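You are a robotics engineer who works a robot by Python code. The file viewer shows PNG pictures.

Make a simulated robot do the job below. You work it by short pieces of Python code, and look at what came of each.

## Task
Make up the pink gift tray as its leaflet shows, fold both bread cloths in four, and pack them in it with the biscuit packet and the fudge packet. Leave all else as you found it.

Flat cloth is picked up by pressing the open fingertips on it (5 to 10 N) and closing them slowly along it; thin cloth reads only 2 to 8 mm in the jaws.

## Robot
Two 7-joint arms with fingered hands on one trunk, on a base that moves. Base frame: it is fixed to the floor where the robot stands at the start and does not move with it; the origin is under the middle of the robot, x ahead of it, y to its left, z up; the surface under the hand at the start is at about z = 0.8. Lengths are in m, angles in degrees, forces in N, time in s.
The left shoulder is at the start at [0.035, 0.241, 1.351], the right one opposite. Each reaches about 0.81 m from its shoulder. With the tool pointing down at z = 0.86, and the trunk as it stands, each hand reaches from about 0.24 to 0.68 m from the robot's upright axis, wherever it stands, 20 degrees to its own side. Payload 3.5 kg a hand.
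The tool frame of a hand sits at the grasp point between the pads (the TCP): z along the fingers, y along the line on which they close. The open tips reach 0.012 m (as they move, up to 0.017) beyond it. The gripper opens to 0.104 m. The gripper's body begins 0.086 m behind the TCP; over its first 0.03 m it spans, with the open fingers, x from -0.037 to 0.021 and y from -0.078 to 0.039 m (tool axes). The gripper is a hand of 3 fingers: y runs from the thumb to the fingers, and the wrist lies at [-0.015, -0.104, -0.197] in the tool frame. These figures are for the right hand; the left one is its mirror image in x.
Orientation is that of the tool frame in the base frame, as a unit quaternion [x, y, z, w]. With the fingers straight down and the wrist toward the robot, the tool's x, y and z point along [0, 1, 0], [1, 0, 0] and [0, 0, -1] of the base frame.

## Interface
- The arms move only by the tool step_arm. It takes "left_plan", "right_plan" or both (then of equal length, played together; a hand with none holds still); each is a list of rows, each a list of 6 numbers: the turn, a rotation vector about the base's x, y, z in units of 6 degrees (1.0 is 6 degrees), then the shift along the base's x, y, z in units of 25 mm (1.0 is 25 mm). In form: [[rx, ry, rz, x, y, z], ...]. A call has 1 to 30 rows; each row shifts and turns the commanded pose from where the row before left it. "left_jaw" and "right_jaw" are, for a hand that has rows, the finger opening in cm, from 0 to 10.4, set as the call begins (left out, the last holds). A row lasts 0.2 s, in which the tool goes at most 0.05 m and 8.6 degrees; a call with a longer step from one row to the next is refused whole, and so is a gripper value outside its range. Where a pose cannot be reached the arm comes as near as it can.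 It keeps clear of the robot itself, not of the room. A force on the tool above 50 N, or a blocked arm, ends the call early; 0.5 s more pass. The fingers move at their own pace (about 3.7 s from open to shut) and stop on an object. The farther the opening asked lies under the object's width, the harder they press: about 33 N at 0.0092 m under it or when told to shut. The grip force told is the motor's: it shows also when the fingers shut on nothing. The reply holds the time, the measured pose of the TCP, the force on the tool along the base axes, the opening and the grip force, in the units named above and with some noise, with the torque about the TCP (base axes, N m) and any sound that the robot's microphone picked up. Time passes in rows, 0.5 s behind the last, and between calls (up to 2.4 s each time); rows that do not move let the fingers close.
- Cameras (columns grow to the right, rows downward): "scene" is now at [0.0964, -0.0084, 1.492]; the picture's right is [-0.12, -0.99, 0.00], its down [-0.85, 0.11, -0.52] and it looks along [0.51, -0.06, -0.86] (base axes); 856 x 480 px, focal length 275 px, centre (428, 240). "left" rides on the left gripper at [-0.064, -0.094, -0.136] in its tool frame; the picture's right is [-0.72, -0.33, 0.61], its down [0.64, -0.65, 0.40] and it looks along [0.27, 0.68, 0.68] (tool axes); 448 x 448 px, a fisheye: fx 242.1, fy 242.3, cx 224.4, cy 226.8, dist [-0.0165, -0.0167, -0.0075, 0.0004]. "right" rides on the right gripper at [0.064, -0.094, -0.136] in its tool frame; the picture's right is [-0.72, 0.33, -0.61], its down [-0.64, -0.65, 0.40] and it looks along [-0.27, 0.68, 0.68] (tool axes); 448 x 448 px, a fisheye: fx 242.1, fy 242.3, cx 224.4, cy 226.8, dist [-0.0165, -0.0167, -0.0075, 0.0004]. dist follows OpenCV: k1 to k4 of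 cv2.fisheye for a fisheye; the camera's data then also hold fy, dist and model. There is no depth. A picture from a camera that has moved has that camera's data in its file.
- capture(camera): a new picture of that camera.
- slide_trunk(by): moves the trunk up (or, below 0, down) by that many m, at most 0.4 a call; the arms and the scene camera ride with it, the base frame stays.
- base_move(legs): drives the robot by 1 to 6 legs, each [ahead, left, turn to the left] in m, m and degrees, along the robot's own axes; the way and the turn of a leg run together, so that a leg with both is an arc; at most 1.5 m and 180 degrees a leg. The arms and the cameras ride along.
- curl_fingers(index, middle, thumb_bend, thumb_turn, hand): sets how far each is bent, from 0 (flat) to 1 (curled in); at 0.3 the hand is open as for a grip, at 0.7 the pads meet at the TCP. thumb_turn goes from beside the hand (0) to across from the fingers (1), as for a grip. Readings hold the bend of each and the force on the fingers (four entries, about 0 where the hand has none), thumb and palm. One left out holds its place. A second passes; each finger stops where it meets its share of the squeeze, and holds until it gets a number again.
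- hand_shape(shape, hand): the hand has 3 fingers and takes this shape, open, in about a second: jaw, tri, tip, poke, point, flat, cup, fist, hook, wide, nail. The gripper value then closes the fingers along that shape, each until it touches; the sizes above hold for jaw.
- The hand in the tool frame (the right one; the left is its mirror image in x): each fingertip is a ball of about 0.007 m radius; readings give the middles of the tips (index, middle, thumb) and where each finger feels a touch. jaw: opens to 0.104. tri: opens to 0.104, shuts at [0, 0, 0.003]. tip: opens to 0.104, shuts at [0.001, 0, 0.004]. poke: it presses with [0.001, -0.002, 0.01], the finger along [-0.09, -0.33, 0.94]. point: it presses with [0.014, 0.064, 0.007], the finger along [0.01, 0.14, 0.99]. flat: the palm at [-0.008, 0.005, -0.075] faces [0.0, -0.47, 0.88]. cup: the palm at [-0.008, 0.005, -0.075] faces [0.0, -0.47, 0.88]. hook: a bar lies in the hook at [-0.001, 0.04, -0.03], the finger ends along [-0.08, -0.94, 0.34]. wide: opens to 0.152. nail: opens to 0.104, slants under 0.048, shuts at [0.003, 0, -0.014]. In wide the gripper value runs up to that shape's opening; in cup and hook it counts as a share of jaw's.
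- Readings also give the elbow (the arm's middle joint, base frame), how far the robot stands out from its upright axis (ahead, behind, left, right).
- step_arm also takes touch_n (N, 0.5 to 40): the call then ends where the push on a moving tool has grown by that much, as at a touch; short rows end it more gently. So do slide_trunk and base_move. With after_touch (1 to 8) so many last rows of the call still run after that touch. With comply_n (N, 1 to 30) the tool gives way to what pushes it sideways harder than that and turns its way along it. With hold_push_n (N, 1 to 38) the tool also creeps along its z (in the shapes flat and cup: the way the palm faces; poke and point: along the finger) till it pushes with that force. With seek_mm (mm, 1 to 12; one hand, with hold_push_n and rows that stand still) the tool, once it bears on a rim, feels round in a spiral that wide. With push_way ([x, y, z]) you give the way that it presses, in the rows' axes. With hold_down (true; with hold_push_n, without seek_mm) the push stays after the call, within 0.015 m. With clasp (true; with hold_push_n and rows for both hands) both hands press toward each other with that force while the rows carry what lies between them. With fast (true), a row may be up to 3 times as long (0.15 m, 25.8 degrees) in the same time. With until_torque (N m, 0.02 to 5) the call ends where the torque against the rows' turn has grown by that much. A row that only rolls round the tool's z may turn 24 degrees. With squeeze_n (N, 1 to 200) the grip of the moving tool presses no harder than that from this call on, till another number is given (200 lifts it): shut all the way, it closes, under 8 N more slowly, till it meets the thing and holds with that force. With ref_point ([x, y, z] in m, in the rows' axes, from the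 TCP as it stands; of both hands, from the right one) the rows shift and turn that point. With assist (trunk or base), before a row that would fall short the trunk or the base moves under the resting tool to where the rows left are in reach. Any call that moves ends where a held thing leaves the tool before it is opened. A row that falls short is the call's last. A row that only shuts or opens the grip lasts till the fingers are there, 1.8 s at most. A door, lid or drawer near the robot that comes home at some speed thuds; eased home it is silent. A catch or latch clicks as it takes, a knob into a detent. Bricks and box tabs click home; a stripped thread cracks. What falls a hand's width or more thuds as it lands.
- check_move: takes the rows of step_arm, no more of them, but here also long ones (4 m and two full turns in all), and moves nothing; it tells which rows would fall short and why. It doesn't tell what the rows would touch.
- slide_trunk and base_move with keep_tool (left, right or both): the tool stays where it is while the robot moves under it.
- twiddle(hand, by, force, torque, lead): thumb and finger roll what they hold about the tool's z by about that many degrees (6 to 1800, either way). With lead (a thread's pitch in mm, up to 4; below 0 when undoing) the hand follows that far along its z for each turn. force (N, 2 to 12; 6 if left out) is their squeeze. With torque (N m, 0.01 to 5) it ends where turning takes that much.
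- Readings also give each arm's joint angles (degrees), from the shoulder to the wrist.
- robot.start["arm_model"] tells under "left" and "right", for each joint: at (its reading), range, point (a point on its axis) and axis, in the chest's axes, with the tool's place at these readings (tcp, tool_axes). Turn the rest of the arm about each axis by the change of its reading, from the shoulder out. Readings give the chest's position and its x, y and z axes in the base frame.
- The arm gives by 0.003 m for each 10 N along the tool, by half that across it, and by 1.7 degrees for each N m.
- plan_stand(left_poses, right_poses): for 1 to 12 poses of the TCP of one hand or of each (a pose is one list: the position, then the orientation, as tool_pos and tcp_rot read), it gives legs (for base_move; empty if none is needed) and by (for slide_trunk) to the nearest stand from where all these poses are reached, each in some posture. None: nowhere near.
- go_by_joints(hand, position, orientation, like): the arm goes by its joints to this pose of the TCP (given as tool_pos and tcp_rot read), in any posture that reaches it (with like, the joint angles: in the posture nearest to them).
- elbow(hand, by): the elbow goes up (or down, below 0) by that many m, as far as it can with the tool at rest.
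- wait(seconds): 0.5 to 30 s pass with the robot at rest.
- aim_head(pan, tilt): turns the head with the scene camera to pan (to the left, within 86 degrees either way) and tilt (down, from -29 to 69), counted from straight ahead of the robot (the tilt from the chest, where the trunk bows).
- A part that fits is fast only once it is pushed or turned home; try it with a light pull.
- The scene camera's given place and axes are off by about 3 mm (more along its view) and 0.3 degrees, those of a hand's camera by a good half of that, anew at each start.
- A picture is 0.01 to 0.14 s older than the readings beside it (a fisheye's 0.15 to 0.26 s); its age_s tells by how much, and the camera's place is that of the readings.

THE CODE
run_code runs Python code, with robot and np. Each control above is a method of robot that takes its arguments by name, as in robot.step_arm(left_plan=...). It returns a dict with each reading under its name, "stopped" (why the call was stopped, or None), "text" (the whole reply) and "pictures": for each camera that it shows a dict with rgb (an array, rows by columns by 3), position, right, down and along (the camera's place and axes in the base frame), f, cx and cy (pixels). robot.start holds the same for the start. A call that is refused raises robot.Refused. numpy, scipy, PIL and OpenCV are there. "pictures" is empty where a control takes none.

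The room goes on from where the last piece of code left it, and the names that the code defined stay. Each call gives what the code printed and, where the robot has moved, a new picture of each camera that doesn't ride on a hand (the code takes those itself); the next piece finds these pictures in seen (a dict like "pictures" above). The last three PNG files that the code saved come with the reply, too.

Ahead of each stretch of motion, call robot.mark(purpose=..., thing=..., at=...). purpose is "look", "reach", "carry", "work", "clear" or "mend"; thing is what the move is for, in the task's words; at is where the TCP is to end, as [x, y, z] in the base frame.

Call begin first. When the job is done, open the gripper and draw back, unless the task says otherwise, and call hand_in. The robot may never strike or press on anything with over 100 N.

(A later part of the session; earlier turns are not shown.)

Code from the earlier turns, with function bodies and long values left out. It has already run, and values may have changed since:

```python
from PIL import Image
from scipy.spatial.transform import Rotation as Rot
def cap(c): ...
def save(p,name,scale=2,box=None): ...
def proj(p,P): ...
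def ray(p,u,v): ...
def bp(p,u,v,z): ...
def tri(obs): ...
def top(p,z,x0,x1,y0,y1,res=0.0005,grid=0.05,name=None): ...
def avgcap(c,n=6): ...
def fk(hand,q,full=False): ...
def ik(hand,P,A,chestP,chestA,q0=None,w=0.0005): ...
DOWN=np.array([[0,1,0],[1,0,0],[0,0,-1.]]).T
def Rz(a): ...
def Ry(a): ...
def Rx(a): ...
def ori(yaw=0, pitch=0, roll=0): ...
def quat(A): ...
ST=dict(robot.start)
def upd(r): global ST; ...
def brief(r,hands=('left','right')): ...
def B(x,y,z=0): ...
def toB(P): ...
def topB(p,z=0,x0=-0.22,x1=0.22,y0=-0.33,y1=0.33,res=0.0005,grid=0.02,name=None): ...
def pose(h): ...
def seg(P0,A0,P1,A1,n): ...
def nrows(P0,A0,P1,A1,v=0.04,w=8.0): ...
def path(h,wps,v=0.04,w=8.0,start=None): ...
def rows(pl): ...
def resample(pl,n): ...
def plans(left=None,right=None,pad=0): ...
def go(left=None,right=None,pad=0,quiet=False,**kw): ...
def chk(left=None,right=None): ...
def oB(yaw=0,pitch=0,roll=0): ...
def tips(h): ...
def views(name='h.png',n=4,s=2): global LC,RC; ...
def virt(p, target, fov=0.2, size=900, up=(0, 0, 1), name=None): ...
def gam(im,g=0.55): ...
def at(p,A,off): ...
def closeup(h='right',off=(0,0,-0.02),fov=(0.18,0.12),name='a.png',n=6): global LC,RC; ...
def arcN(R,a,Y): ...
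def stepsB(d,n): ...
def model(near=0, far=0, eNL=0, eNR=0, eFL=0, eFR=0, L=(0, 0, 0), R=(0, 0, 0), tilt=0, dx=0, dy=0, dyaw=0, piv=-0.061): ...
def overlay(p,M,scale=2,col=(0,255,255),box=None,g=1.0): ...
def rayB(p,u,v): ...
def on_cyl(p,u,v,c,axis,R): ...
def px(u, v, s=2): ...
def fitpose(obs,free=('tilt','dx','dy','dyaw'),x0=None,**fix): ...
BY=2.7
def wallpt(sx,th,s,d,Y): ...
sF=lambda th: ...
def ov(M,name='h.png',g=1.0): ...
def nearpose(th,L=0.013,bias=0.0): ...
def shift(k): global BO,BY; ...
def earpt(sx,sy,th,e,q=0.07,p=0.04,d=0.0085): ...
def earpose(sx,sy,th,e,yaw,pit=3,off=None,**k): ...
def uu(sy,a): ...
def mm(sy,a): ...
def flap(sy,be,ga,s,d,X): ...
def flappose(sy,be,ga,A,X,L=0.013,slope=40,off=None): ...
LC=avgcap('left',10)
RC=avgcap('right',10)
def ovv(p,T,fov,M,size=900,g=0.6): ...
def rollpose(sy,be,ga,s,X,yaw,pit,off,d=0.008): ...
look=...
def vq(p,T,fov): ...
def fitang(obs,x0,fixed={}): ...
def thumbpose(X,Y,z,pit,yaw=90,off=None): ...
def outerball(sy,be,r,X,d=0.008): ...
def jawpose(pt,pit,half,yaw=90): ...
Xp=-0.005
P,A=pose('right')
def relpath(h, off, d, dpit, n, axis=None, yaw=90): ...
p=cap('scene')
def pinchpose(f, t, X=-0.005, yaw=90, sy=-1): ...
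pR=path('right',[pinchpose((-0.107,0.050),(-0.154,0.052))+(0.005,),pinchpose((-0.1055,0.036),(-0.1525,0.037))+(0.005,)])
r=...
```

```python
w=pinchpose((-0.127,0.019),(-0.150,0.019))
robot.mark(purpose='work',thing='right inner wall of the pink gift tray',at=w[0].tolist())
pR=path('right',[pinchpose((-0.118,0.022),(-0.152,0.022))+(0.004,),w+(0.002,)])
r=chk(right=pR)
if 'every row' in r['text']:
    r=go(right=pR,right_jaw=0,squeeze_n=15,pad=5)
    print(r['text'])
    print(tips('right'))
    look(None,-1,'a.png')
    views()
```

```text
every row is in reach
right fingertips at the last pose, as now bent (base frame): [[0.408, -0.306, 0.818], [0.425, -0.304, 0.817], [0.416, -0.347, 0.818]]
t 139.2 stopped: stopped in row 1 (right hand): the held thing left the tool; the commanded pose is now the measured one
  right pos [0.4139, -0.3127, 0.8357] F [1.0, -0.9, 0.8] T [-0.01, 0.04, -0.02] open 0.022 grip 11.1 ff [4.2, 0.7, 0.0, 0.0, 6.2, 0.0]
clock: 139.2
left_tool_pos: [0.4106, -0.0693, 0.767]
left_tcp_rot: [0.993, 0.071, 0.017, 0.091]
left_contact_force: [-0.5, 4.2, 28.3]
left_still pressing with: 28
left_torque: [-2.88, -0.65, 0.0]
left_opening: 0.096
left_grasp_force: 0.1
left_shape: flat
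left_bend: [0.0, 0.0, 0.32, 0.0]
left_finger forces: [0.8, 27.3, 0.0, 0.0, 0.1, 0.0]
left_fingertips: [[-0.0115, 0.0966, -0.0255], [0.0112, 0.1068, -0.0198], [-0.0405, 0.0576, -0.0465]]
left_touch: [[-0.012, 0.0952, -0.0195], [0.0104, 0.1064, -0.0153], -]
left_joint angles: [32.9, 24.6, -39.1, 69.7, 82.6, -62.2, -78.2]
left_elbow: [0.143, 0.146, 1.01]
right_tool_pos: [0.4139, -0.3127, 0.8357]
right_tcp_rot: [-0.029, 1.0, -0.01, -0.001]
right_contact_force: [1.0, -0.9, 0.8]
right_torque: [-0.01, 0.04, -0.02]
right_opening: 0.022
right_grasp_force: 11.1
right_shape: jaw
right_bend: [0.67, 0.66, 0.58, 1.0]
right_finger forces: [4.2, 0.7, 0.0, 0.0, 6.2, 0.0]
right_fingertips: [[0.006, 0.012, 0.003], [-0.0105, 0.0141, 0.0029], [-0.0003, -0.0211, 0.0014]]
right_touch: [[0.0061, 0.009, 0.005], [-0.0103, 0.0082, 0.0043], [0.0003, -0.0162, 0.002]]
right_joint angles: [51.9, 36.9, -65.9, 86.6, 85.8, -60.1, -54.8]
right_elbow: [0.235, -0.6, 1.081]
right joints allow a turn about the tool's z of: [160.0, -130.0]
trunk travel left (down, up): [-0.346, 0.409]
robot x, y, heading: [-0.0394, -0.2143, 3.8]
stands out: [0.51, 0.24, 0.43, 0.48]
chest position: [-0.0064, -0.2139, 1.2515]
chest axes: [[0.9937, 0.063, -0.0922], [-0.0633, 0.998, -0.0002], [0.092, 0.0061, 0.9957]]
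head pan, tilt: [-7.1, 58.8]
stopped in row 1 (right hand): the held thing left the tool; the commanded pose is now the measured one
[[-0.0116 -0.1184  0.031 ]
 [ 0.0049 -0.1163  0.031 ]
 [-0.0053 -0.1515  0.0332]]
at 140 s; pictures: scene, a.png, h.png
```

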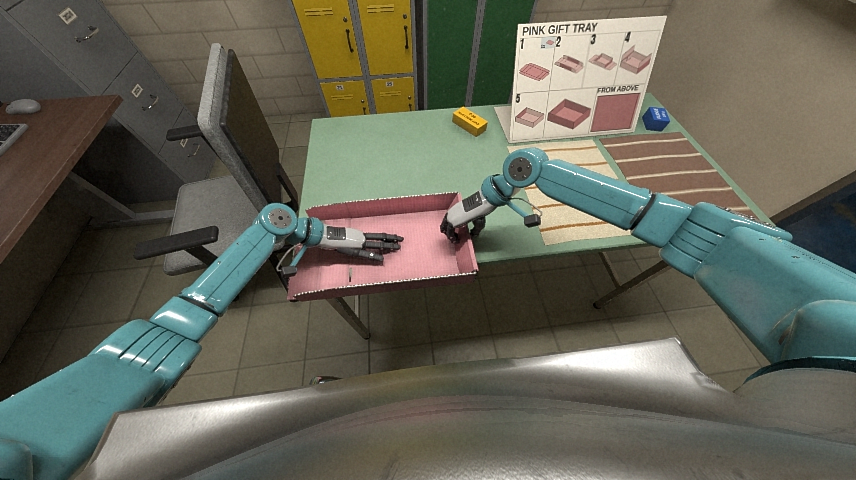

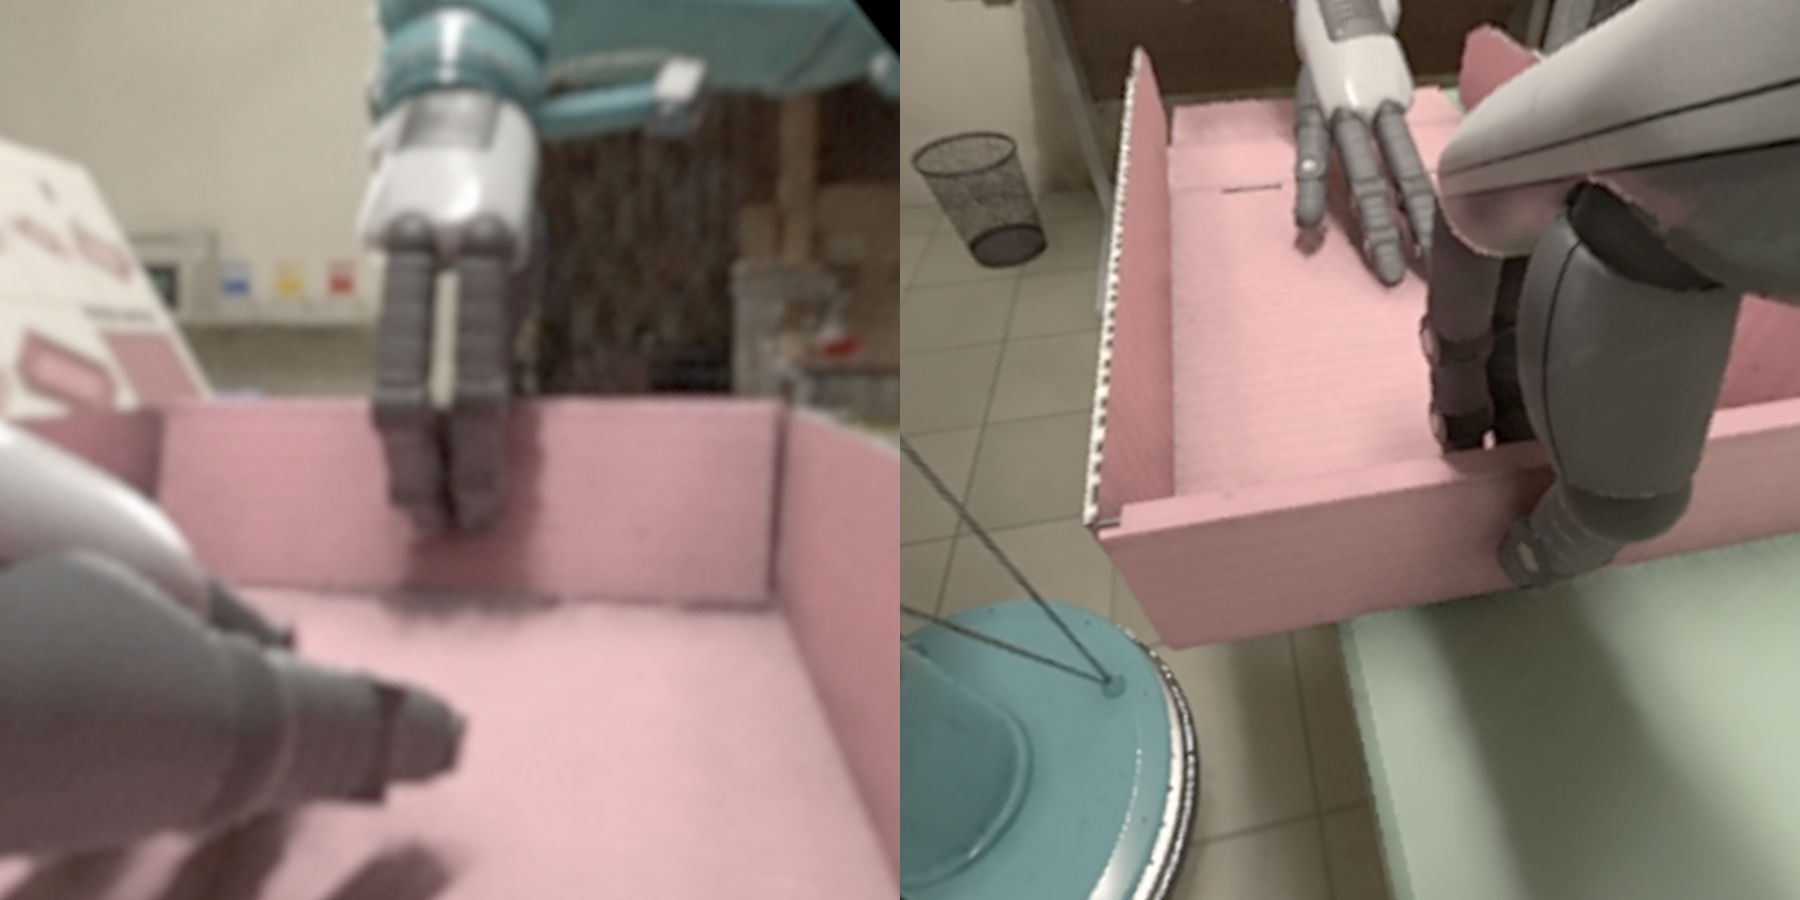

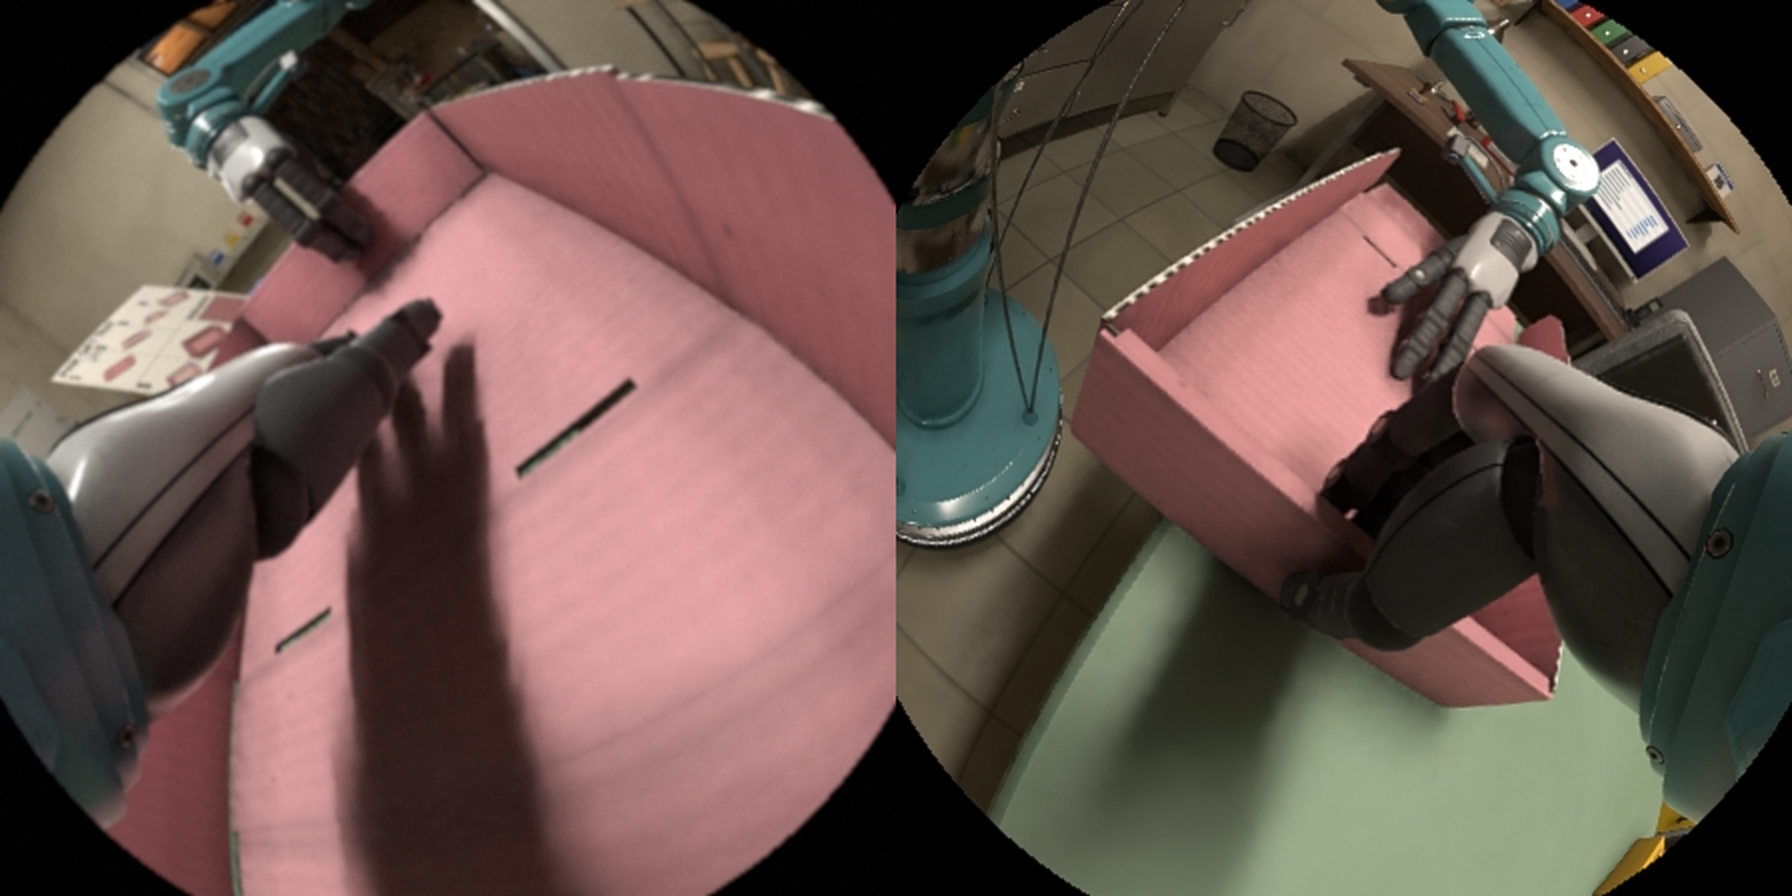

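```python
r=upd(robot.wait(seconds=0.5));brief(r);print(tips('right'));print(r['right_touch'],r['right_bend'])
look(None,-1,'a.png')
```

```text
t 140.1 stopped: None
  left pos [0.4106, -0.0695, 0.7671] F [-0.3, 3.8, 28.3] T [-2.88, -0.65, 0.05] open 0.096 grip 0.0 ff [1.0, 27.2, 0.0, 0.0, 0.0, 0.0]
  right pos [0.4139, -0.3133, 0.8357] F [0.5, -2.6, 1.0] T [0.02, 0.02, -0.03] open 0.0165 grip 15.0 ff [7.3, 2.0, 0.0, 0.0, 12.6, 0.1]
  >> left_mean force: [-0.47, 3.61, 28.59]
  >> right_mean force: [0.66, -2.35, 1.16]
[[-0.0108 -0.1201  0.0298]
 [ 0.0057 -0.1193  0.0305]
 [-0.0053 -0.1509  0.0322]]
[[0.0055, 0.0057, 0.0045], [-0.0108, 0.0062, 0.0052], [0.0001, -0.015, 0.0015]] [0.68, 0.68, 0.59, 1.0]
at 140 s; pictures: scene, a.png
```

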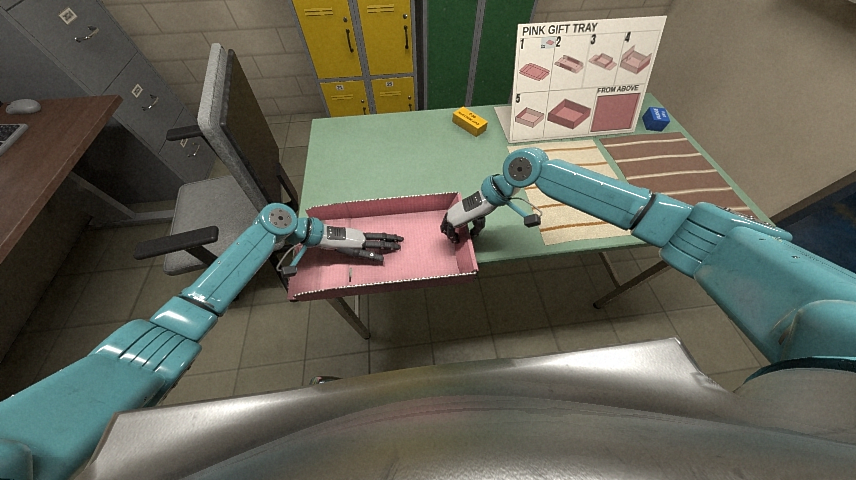

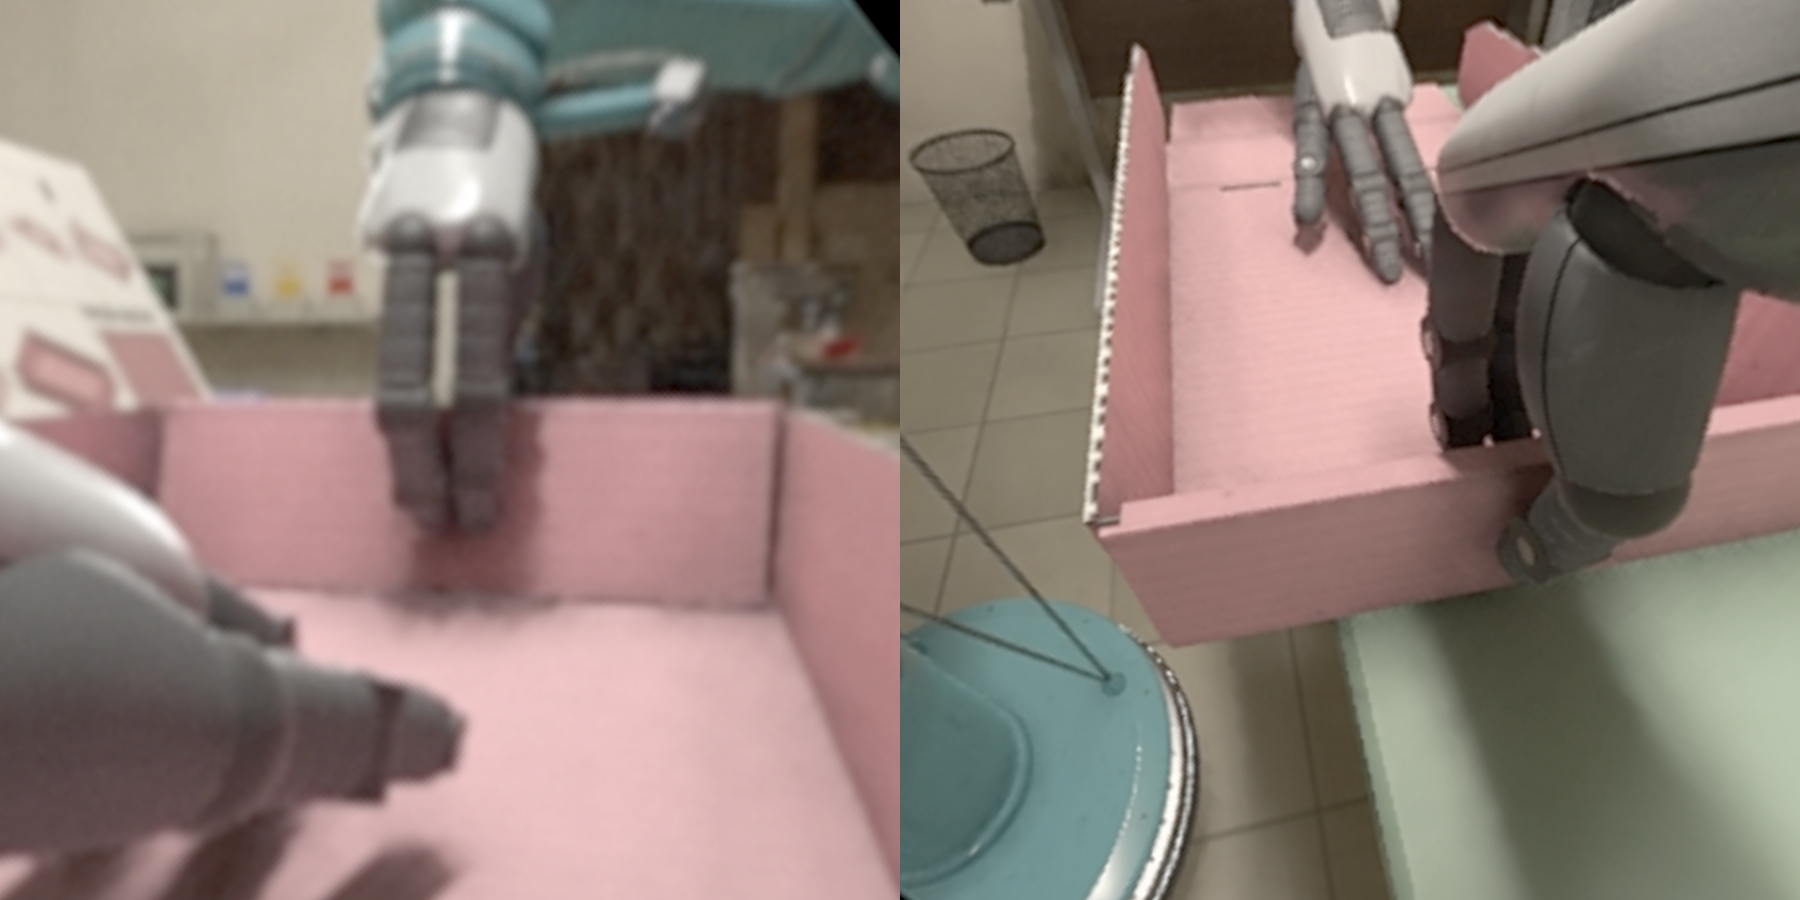

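```python
robot.mark(purpose='work',thing='right inner wall of the pink gift tray',at=(pose('right')[0]+Rz(BY)@np.array([0,-0.003,0])).tolist())
r=upd(robot.step_arm(right_plan=stepsB([0,-0.003,0],4)+[[0]*6]*3,right_jaw=0,squeeze_n=30))
brief(r);print(tips('right'));print(r['right_touch'],r['right_bend'])
print([l for l in r['text'].split('\n')][-4:])
look(None,-1,'a.png')
```

```text
t 141.9 stopped: None
  left pos [0.4104, -0.0695, 0.7672] F [-0.7, 3.3, 29.1] T [-2.89, -0.63, -0.06] open 0.0 grip 0.1 ff [3.4, 25.4, 0.0, 0.1, 0.0, 0.1]
  right pos [0.4147, -0.314, 0.8367] F [1.1, 2.2, 1.8] T [0.25, -0.01, -0.04] open 0.0116 grip 29.6 ff [19.9, 9.2, 0.0, 0.0, 26.9, 0.1]
  >> left_mean force: [-0.39, 3.15, 28.74]
  >> right_mean force: [-0.8, 1.72, 2.16]
[[-0.0114 -0.1217  0.0311]
 [ 0.0065 -0.12    0.0316]
 [-0.0061 -0.1508  0.0317]]
[[0.0059, 0.0057, 0.0047], [-0.0126, 0.0072, 0.0082], [0.0012, -0.0142, 0.0033]] [0.68, 0.68, 0.6, 1.0]
['stands out: [0.51, 0.24, 0.43, 0.48]', 'chest position: [-0.0064, -0.2136, 1.2516]', 'chest axes: [[0.9937, 0.0631, -0.0921], [-0.0634, 0.998, -0.0005], [0.0919, 0.0063, 0.9957]]', 'head pan, tilt: [-7.1, 58.8]']
at 142 s; pictures: scene, a.png
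```

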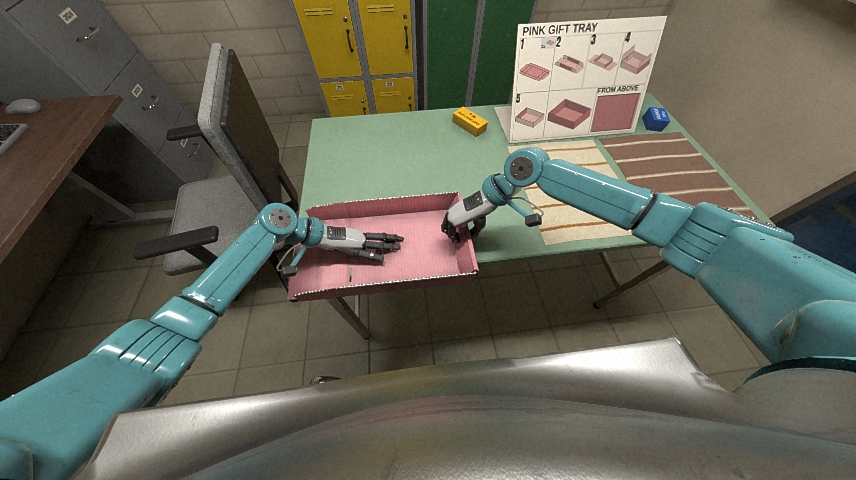

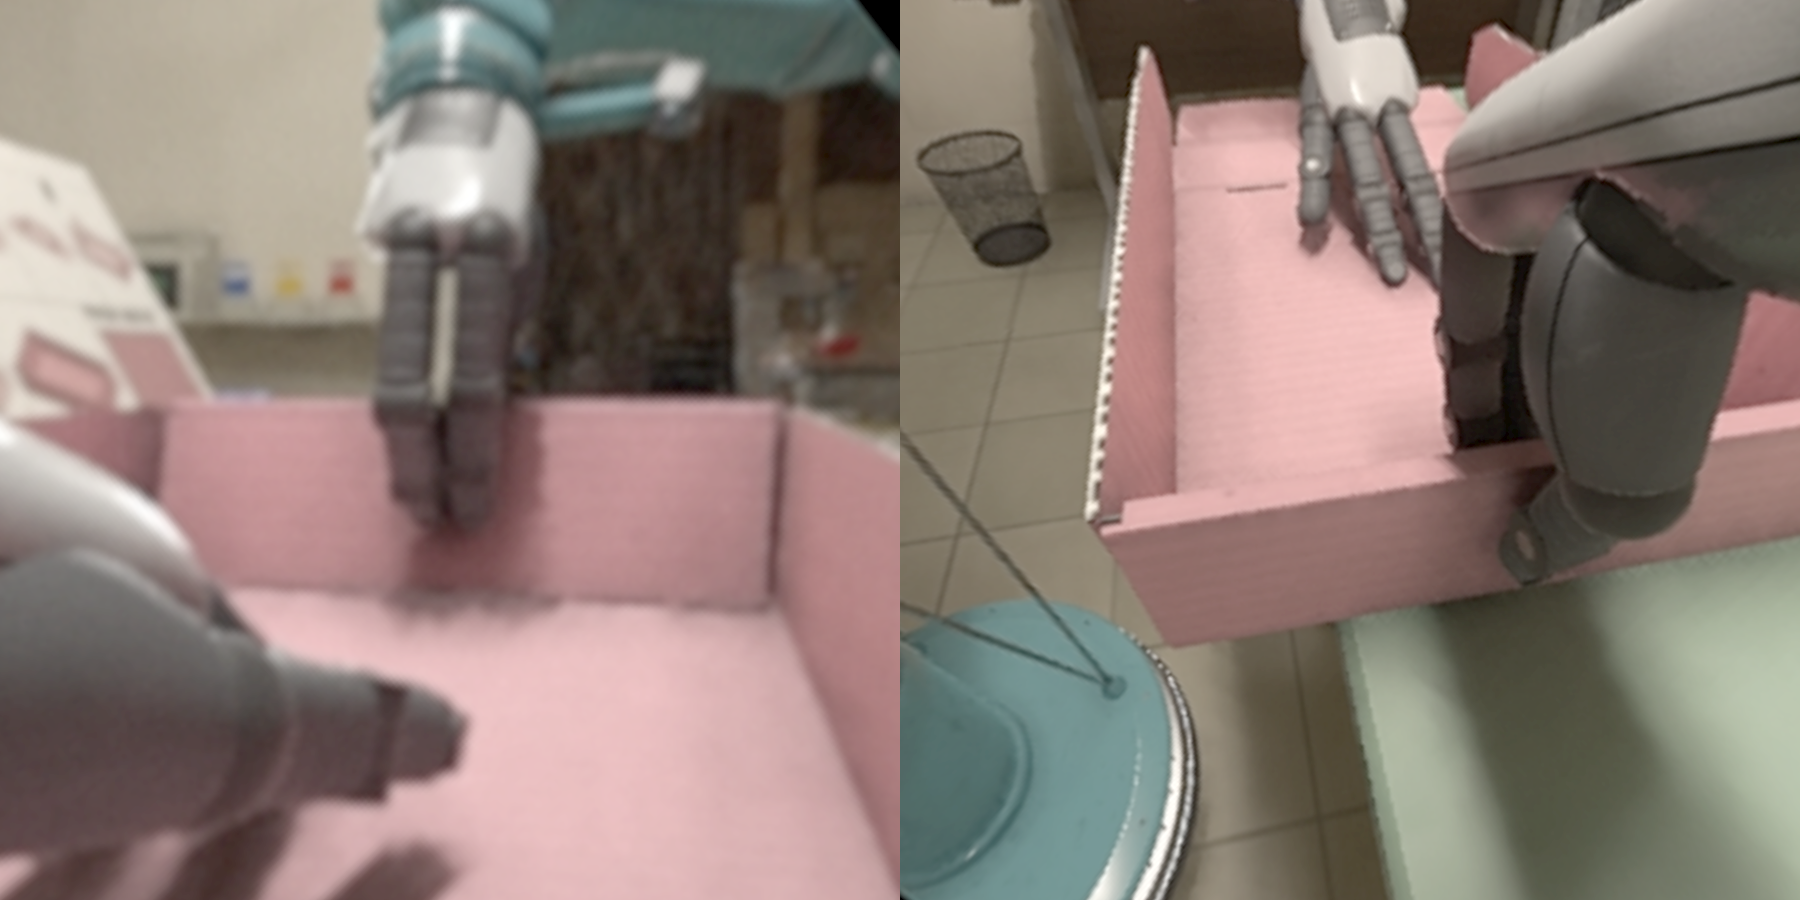

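```python
SC=avgcap('scene',10)
M=model(near=90,far=90,eNR=90,eFR=90,R=(90,100,66))
Mk={k:v for k,v in M.items() if k in('outR','spineR','inR','slotR1','slotR-1','floor')}
Image.fromarray(np.hstack([ovv(SC,B(0,-0.13,0.03),0.2,None),ovv(SC,B(0,-0.13,0.03),0.2,Mk)])).save('a.png')
Image.fromarray(np.hstack([ovv(RC,B(-0.09,-0.135,0.05),0.12,None),ovv(RC,B(-0.09,-0.135,0.05),0.12,Mk)])).save('b.png')
Image.fromarray(np.hstack([ovv(LC,B(-0.04,-0.13,0.03),0.2,None),ovv(LC,B(-0.04,-0.13,0.03),0.2,Mk)])).save('c.png')
print(toB(LC['position']),toB(RC['position']),toB(SC['position']))
```

```text
[-0.07023409  0.22455558  0.0804    ] [-0.06848006 -0.22448999  0.1713    ] [-0.33236156 -0.01505262  0.5898    ]
at 142 s; pictures: a.png, b.png, c.png
```

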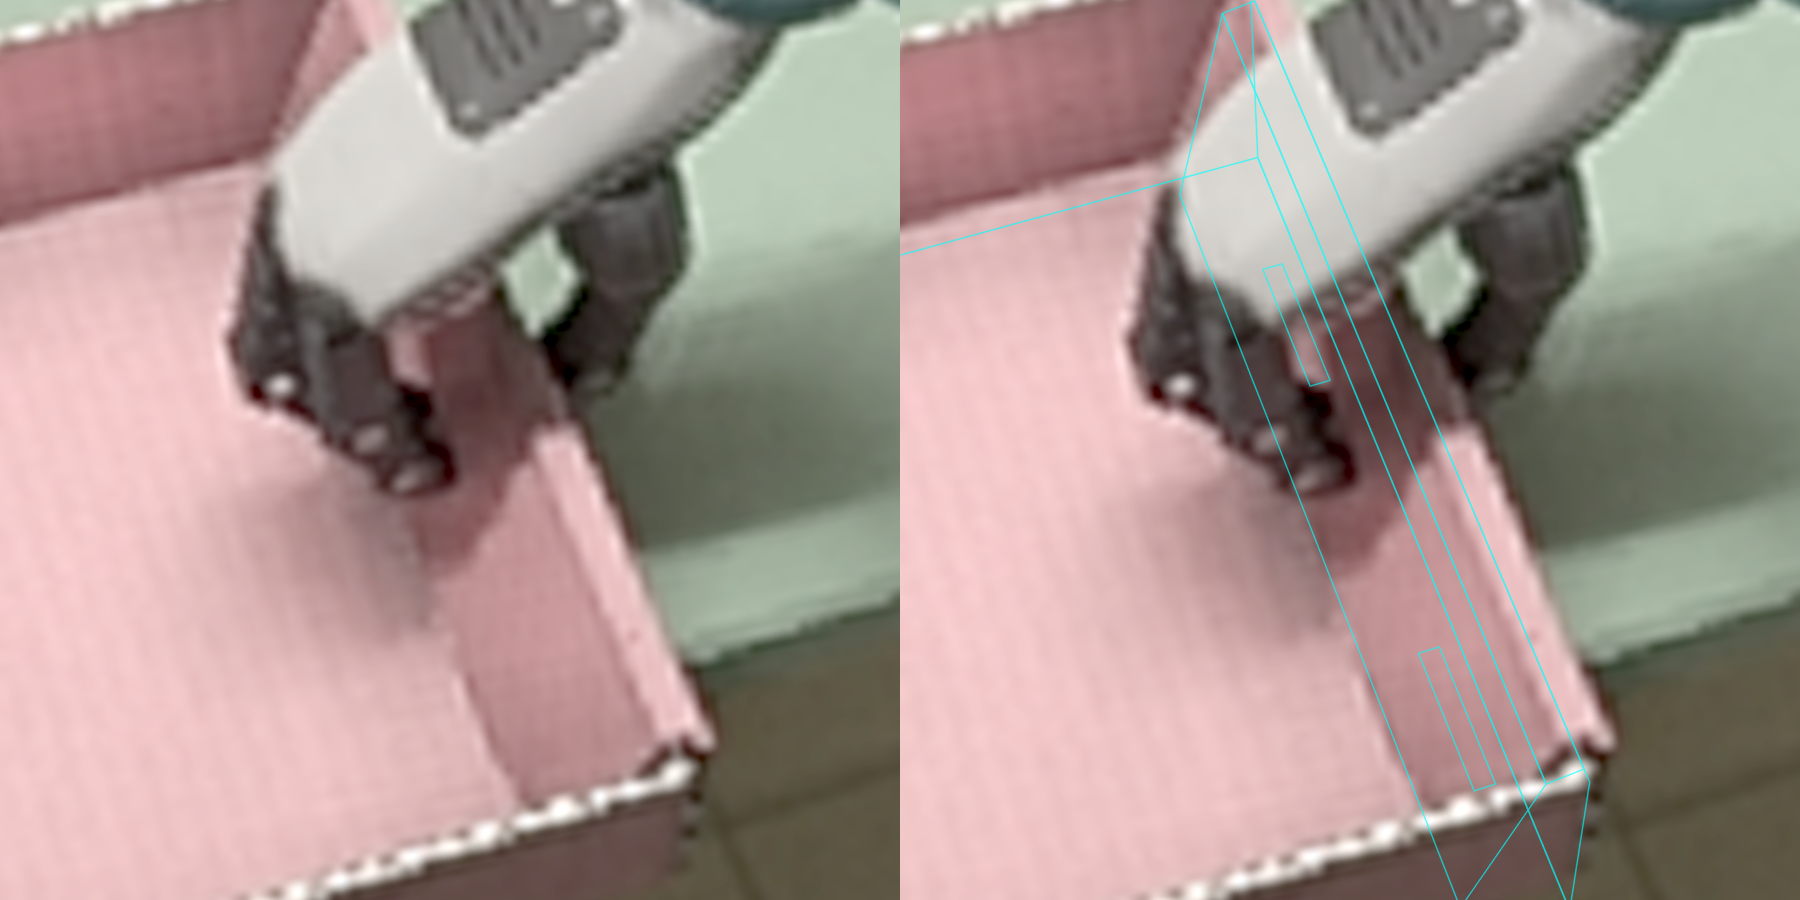

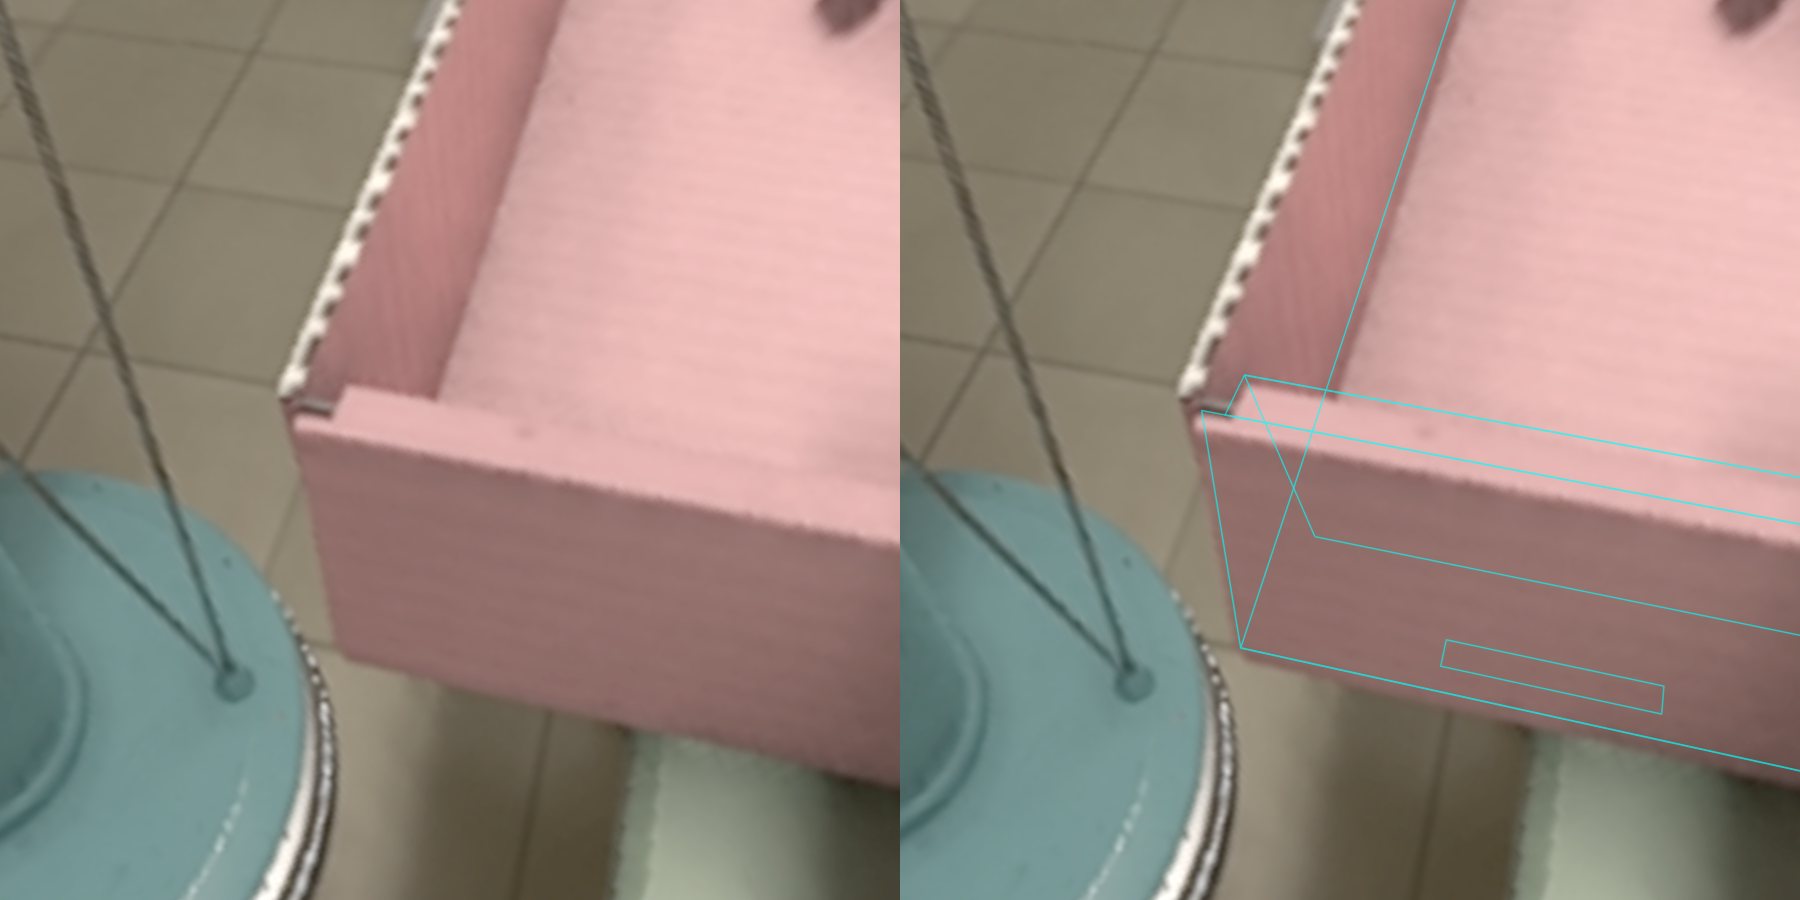

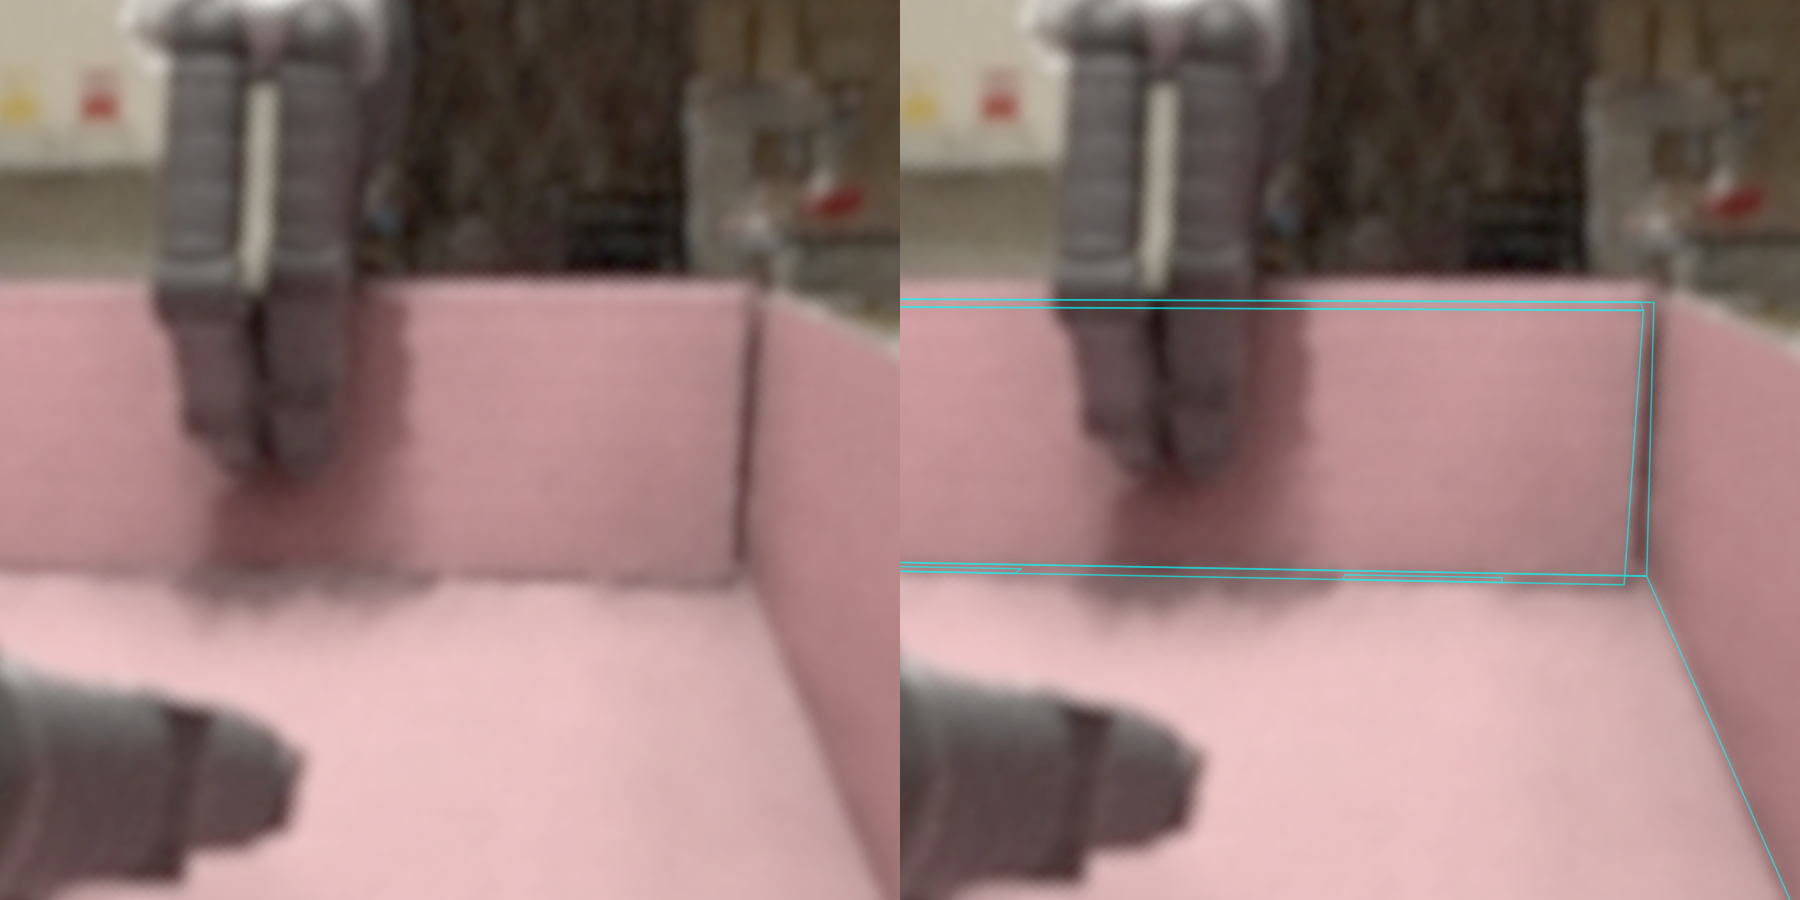

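```python
pR=relpath('right',(0,-0.005,0.004),(0,-0.001,0),8,5)
robot.mark(purpose='work',thing='right inner wall of the pink gift tray',at=pR[-1][0].tolist())
r=chk(right=pR)
if 'every row' in r['text']:
    r=go(right=pR,right_jaw=0,squeeze_n=33,pad=3)
    print(tips('right'));print(r['right_touch'],r['right_bend'])
    print([l for l in r['text'].split('\n')][-3:])
    look(None,-1,'a.png')
```

```text
every row is in reach
right fingertips at the last pose, as now bent (base frame): [[0.407, -0.307, 0.833], [0.424, -0.305, 0.834], [0.414, -0.335, 0.83]]
t 143.9 stopped: None
  right pos [0.4146, -0.3164, 0.8369] F [1.1, 1.9, 2.4] T [-0.06, -0.08, -0.14] open 0.0107 grip 33.1 ff [21.1, 9.9, 0.0, 0.0, 31.4, 0.0]
  >> left_mean force: [-0.54, 3.27, 28.32]
  >> right_mean force: [1.1, 1.99, 2.2]
[[-0.0111 -0.1221  0.0337]
 [ 0.0055 -0.1225  0.0337]
 [-0.0057 -0.1509  0.0314]]
[[0.0059, 0.0065, 0.0056], [-0.0113, 0.0076, 0.0048], [-0.0003, -0.0134, 0.0025]] [0.66, 0.67, 0.61, 1.0]
['chest position: [-0.0065, -0.2137, 1.2515]', 'chest axes: [[0.9938, 0.0631, -0.0921], [-0.0634, 0.998, -0.0004], [0.0919, 0.0063, 0.9957]]', 'head pan, tilt: [-7.1, 58.8]']
at 144 s; pictures: scene, a.png
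```

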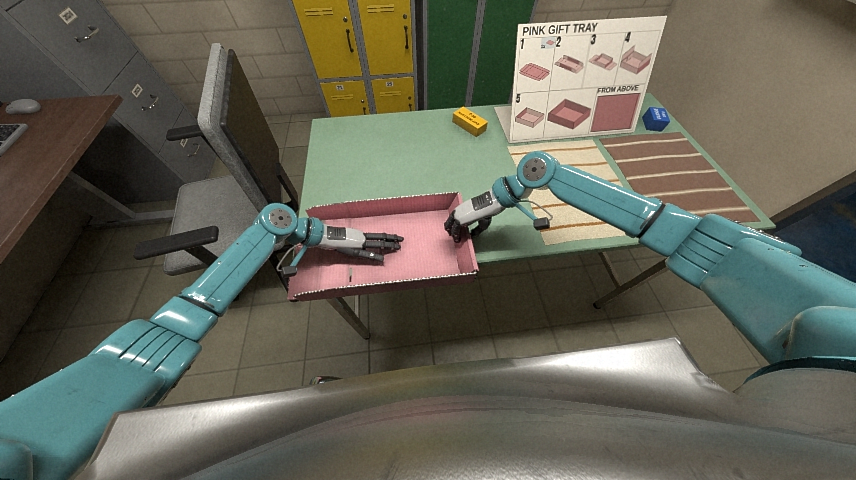

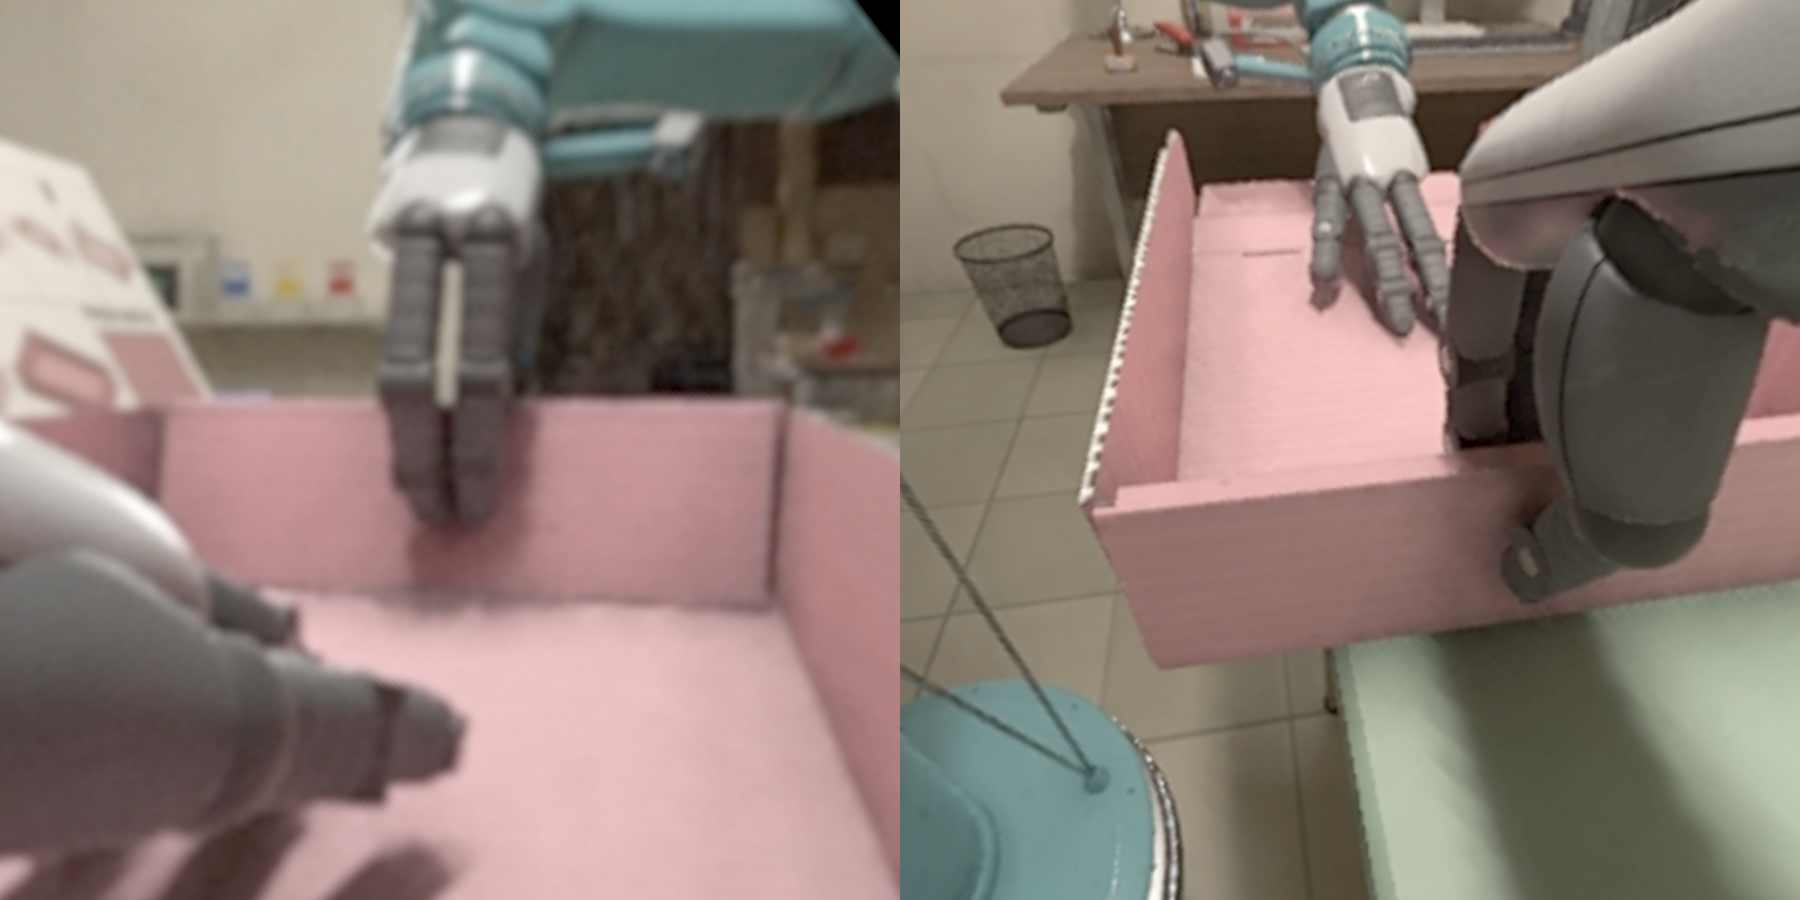

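```python
pR=relpath('right',(0,-0.004,0.004),(0,-0.001,0.002),9,5)
robot.mark(purpose='work',thing='right inner wall of the pink gift tray',at=pR[-1][0].tolist())
r=chk(right=pR)
if 'every row' in r['text']:
    r=go(right=pR,right_jaw=0,squeeze_n=40,pad=3)
    print(tips('right'));print(r['right_touch'],r['right_bend'])
    print([l for l in r['text'].split('\n')][-3:])
    look(None,-1,'a.png')
```

```text
every row is in reach
right fingertips at the last pose, as now bent (base frame): [[0.407, -0.307, 0.837], [0.424, -0.305, 0.838], [0.415, -0.334, 0.832]]
t 145.7 stopped: None
  right pos [0.4151, -0.32, 0.8375] F [1.6, -2.5, -1.9] T [-0.11, -0.05, -0.15] open 0.0061 grip 32.9 ff [18.9, 10.3, 0.1, 0.0, 32.0, 0.0]
  >> left_mean force: [-0.89, 3.77, 28.42]
  >> right_mean force: [1.73, -2.08, -3.28]
[[-0.0121 -0.1333  0.034 ]
 [ 0.0025 -0.1319  0.0356]
 [-0.007  -0.1493  0.0297]]
[[0.007, 0.0011, 0.0022], [-0.007, 0.0009, 0.0016], [0.0006, -0.0088, 0.0025]] [0.71, 0.71, 0.63, 1.0]
['chest position: [-0.0062, -0.2141, 1.2516]', 'chest axes: [[0.9937, 0.063, -0.0923], [-0.0633, 0.998, 0.0], [0.0921, 0.0059, 0.9957]]', 'head pan, tilt: [-7.1, 58.8]']
at 146 s; pictures: scene, a.png
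```

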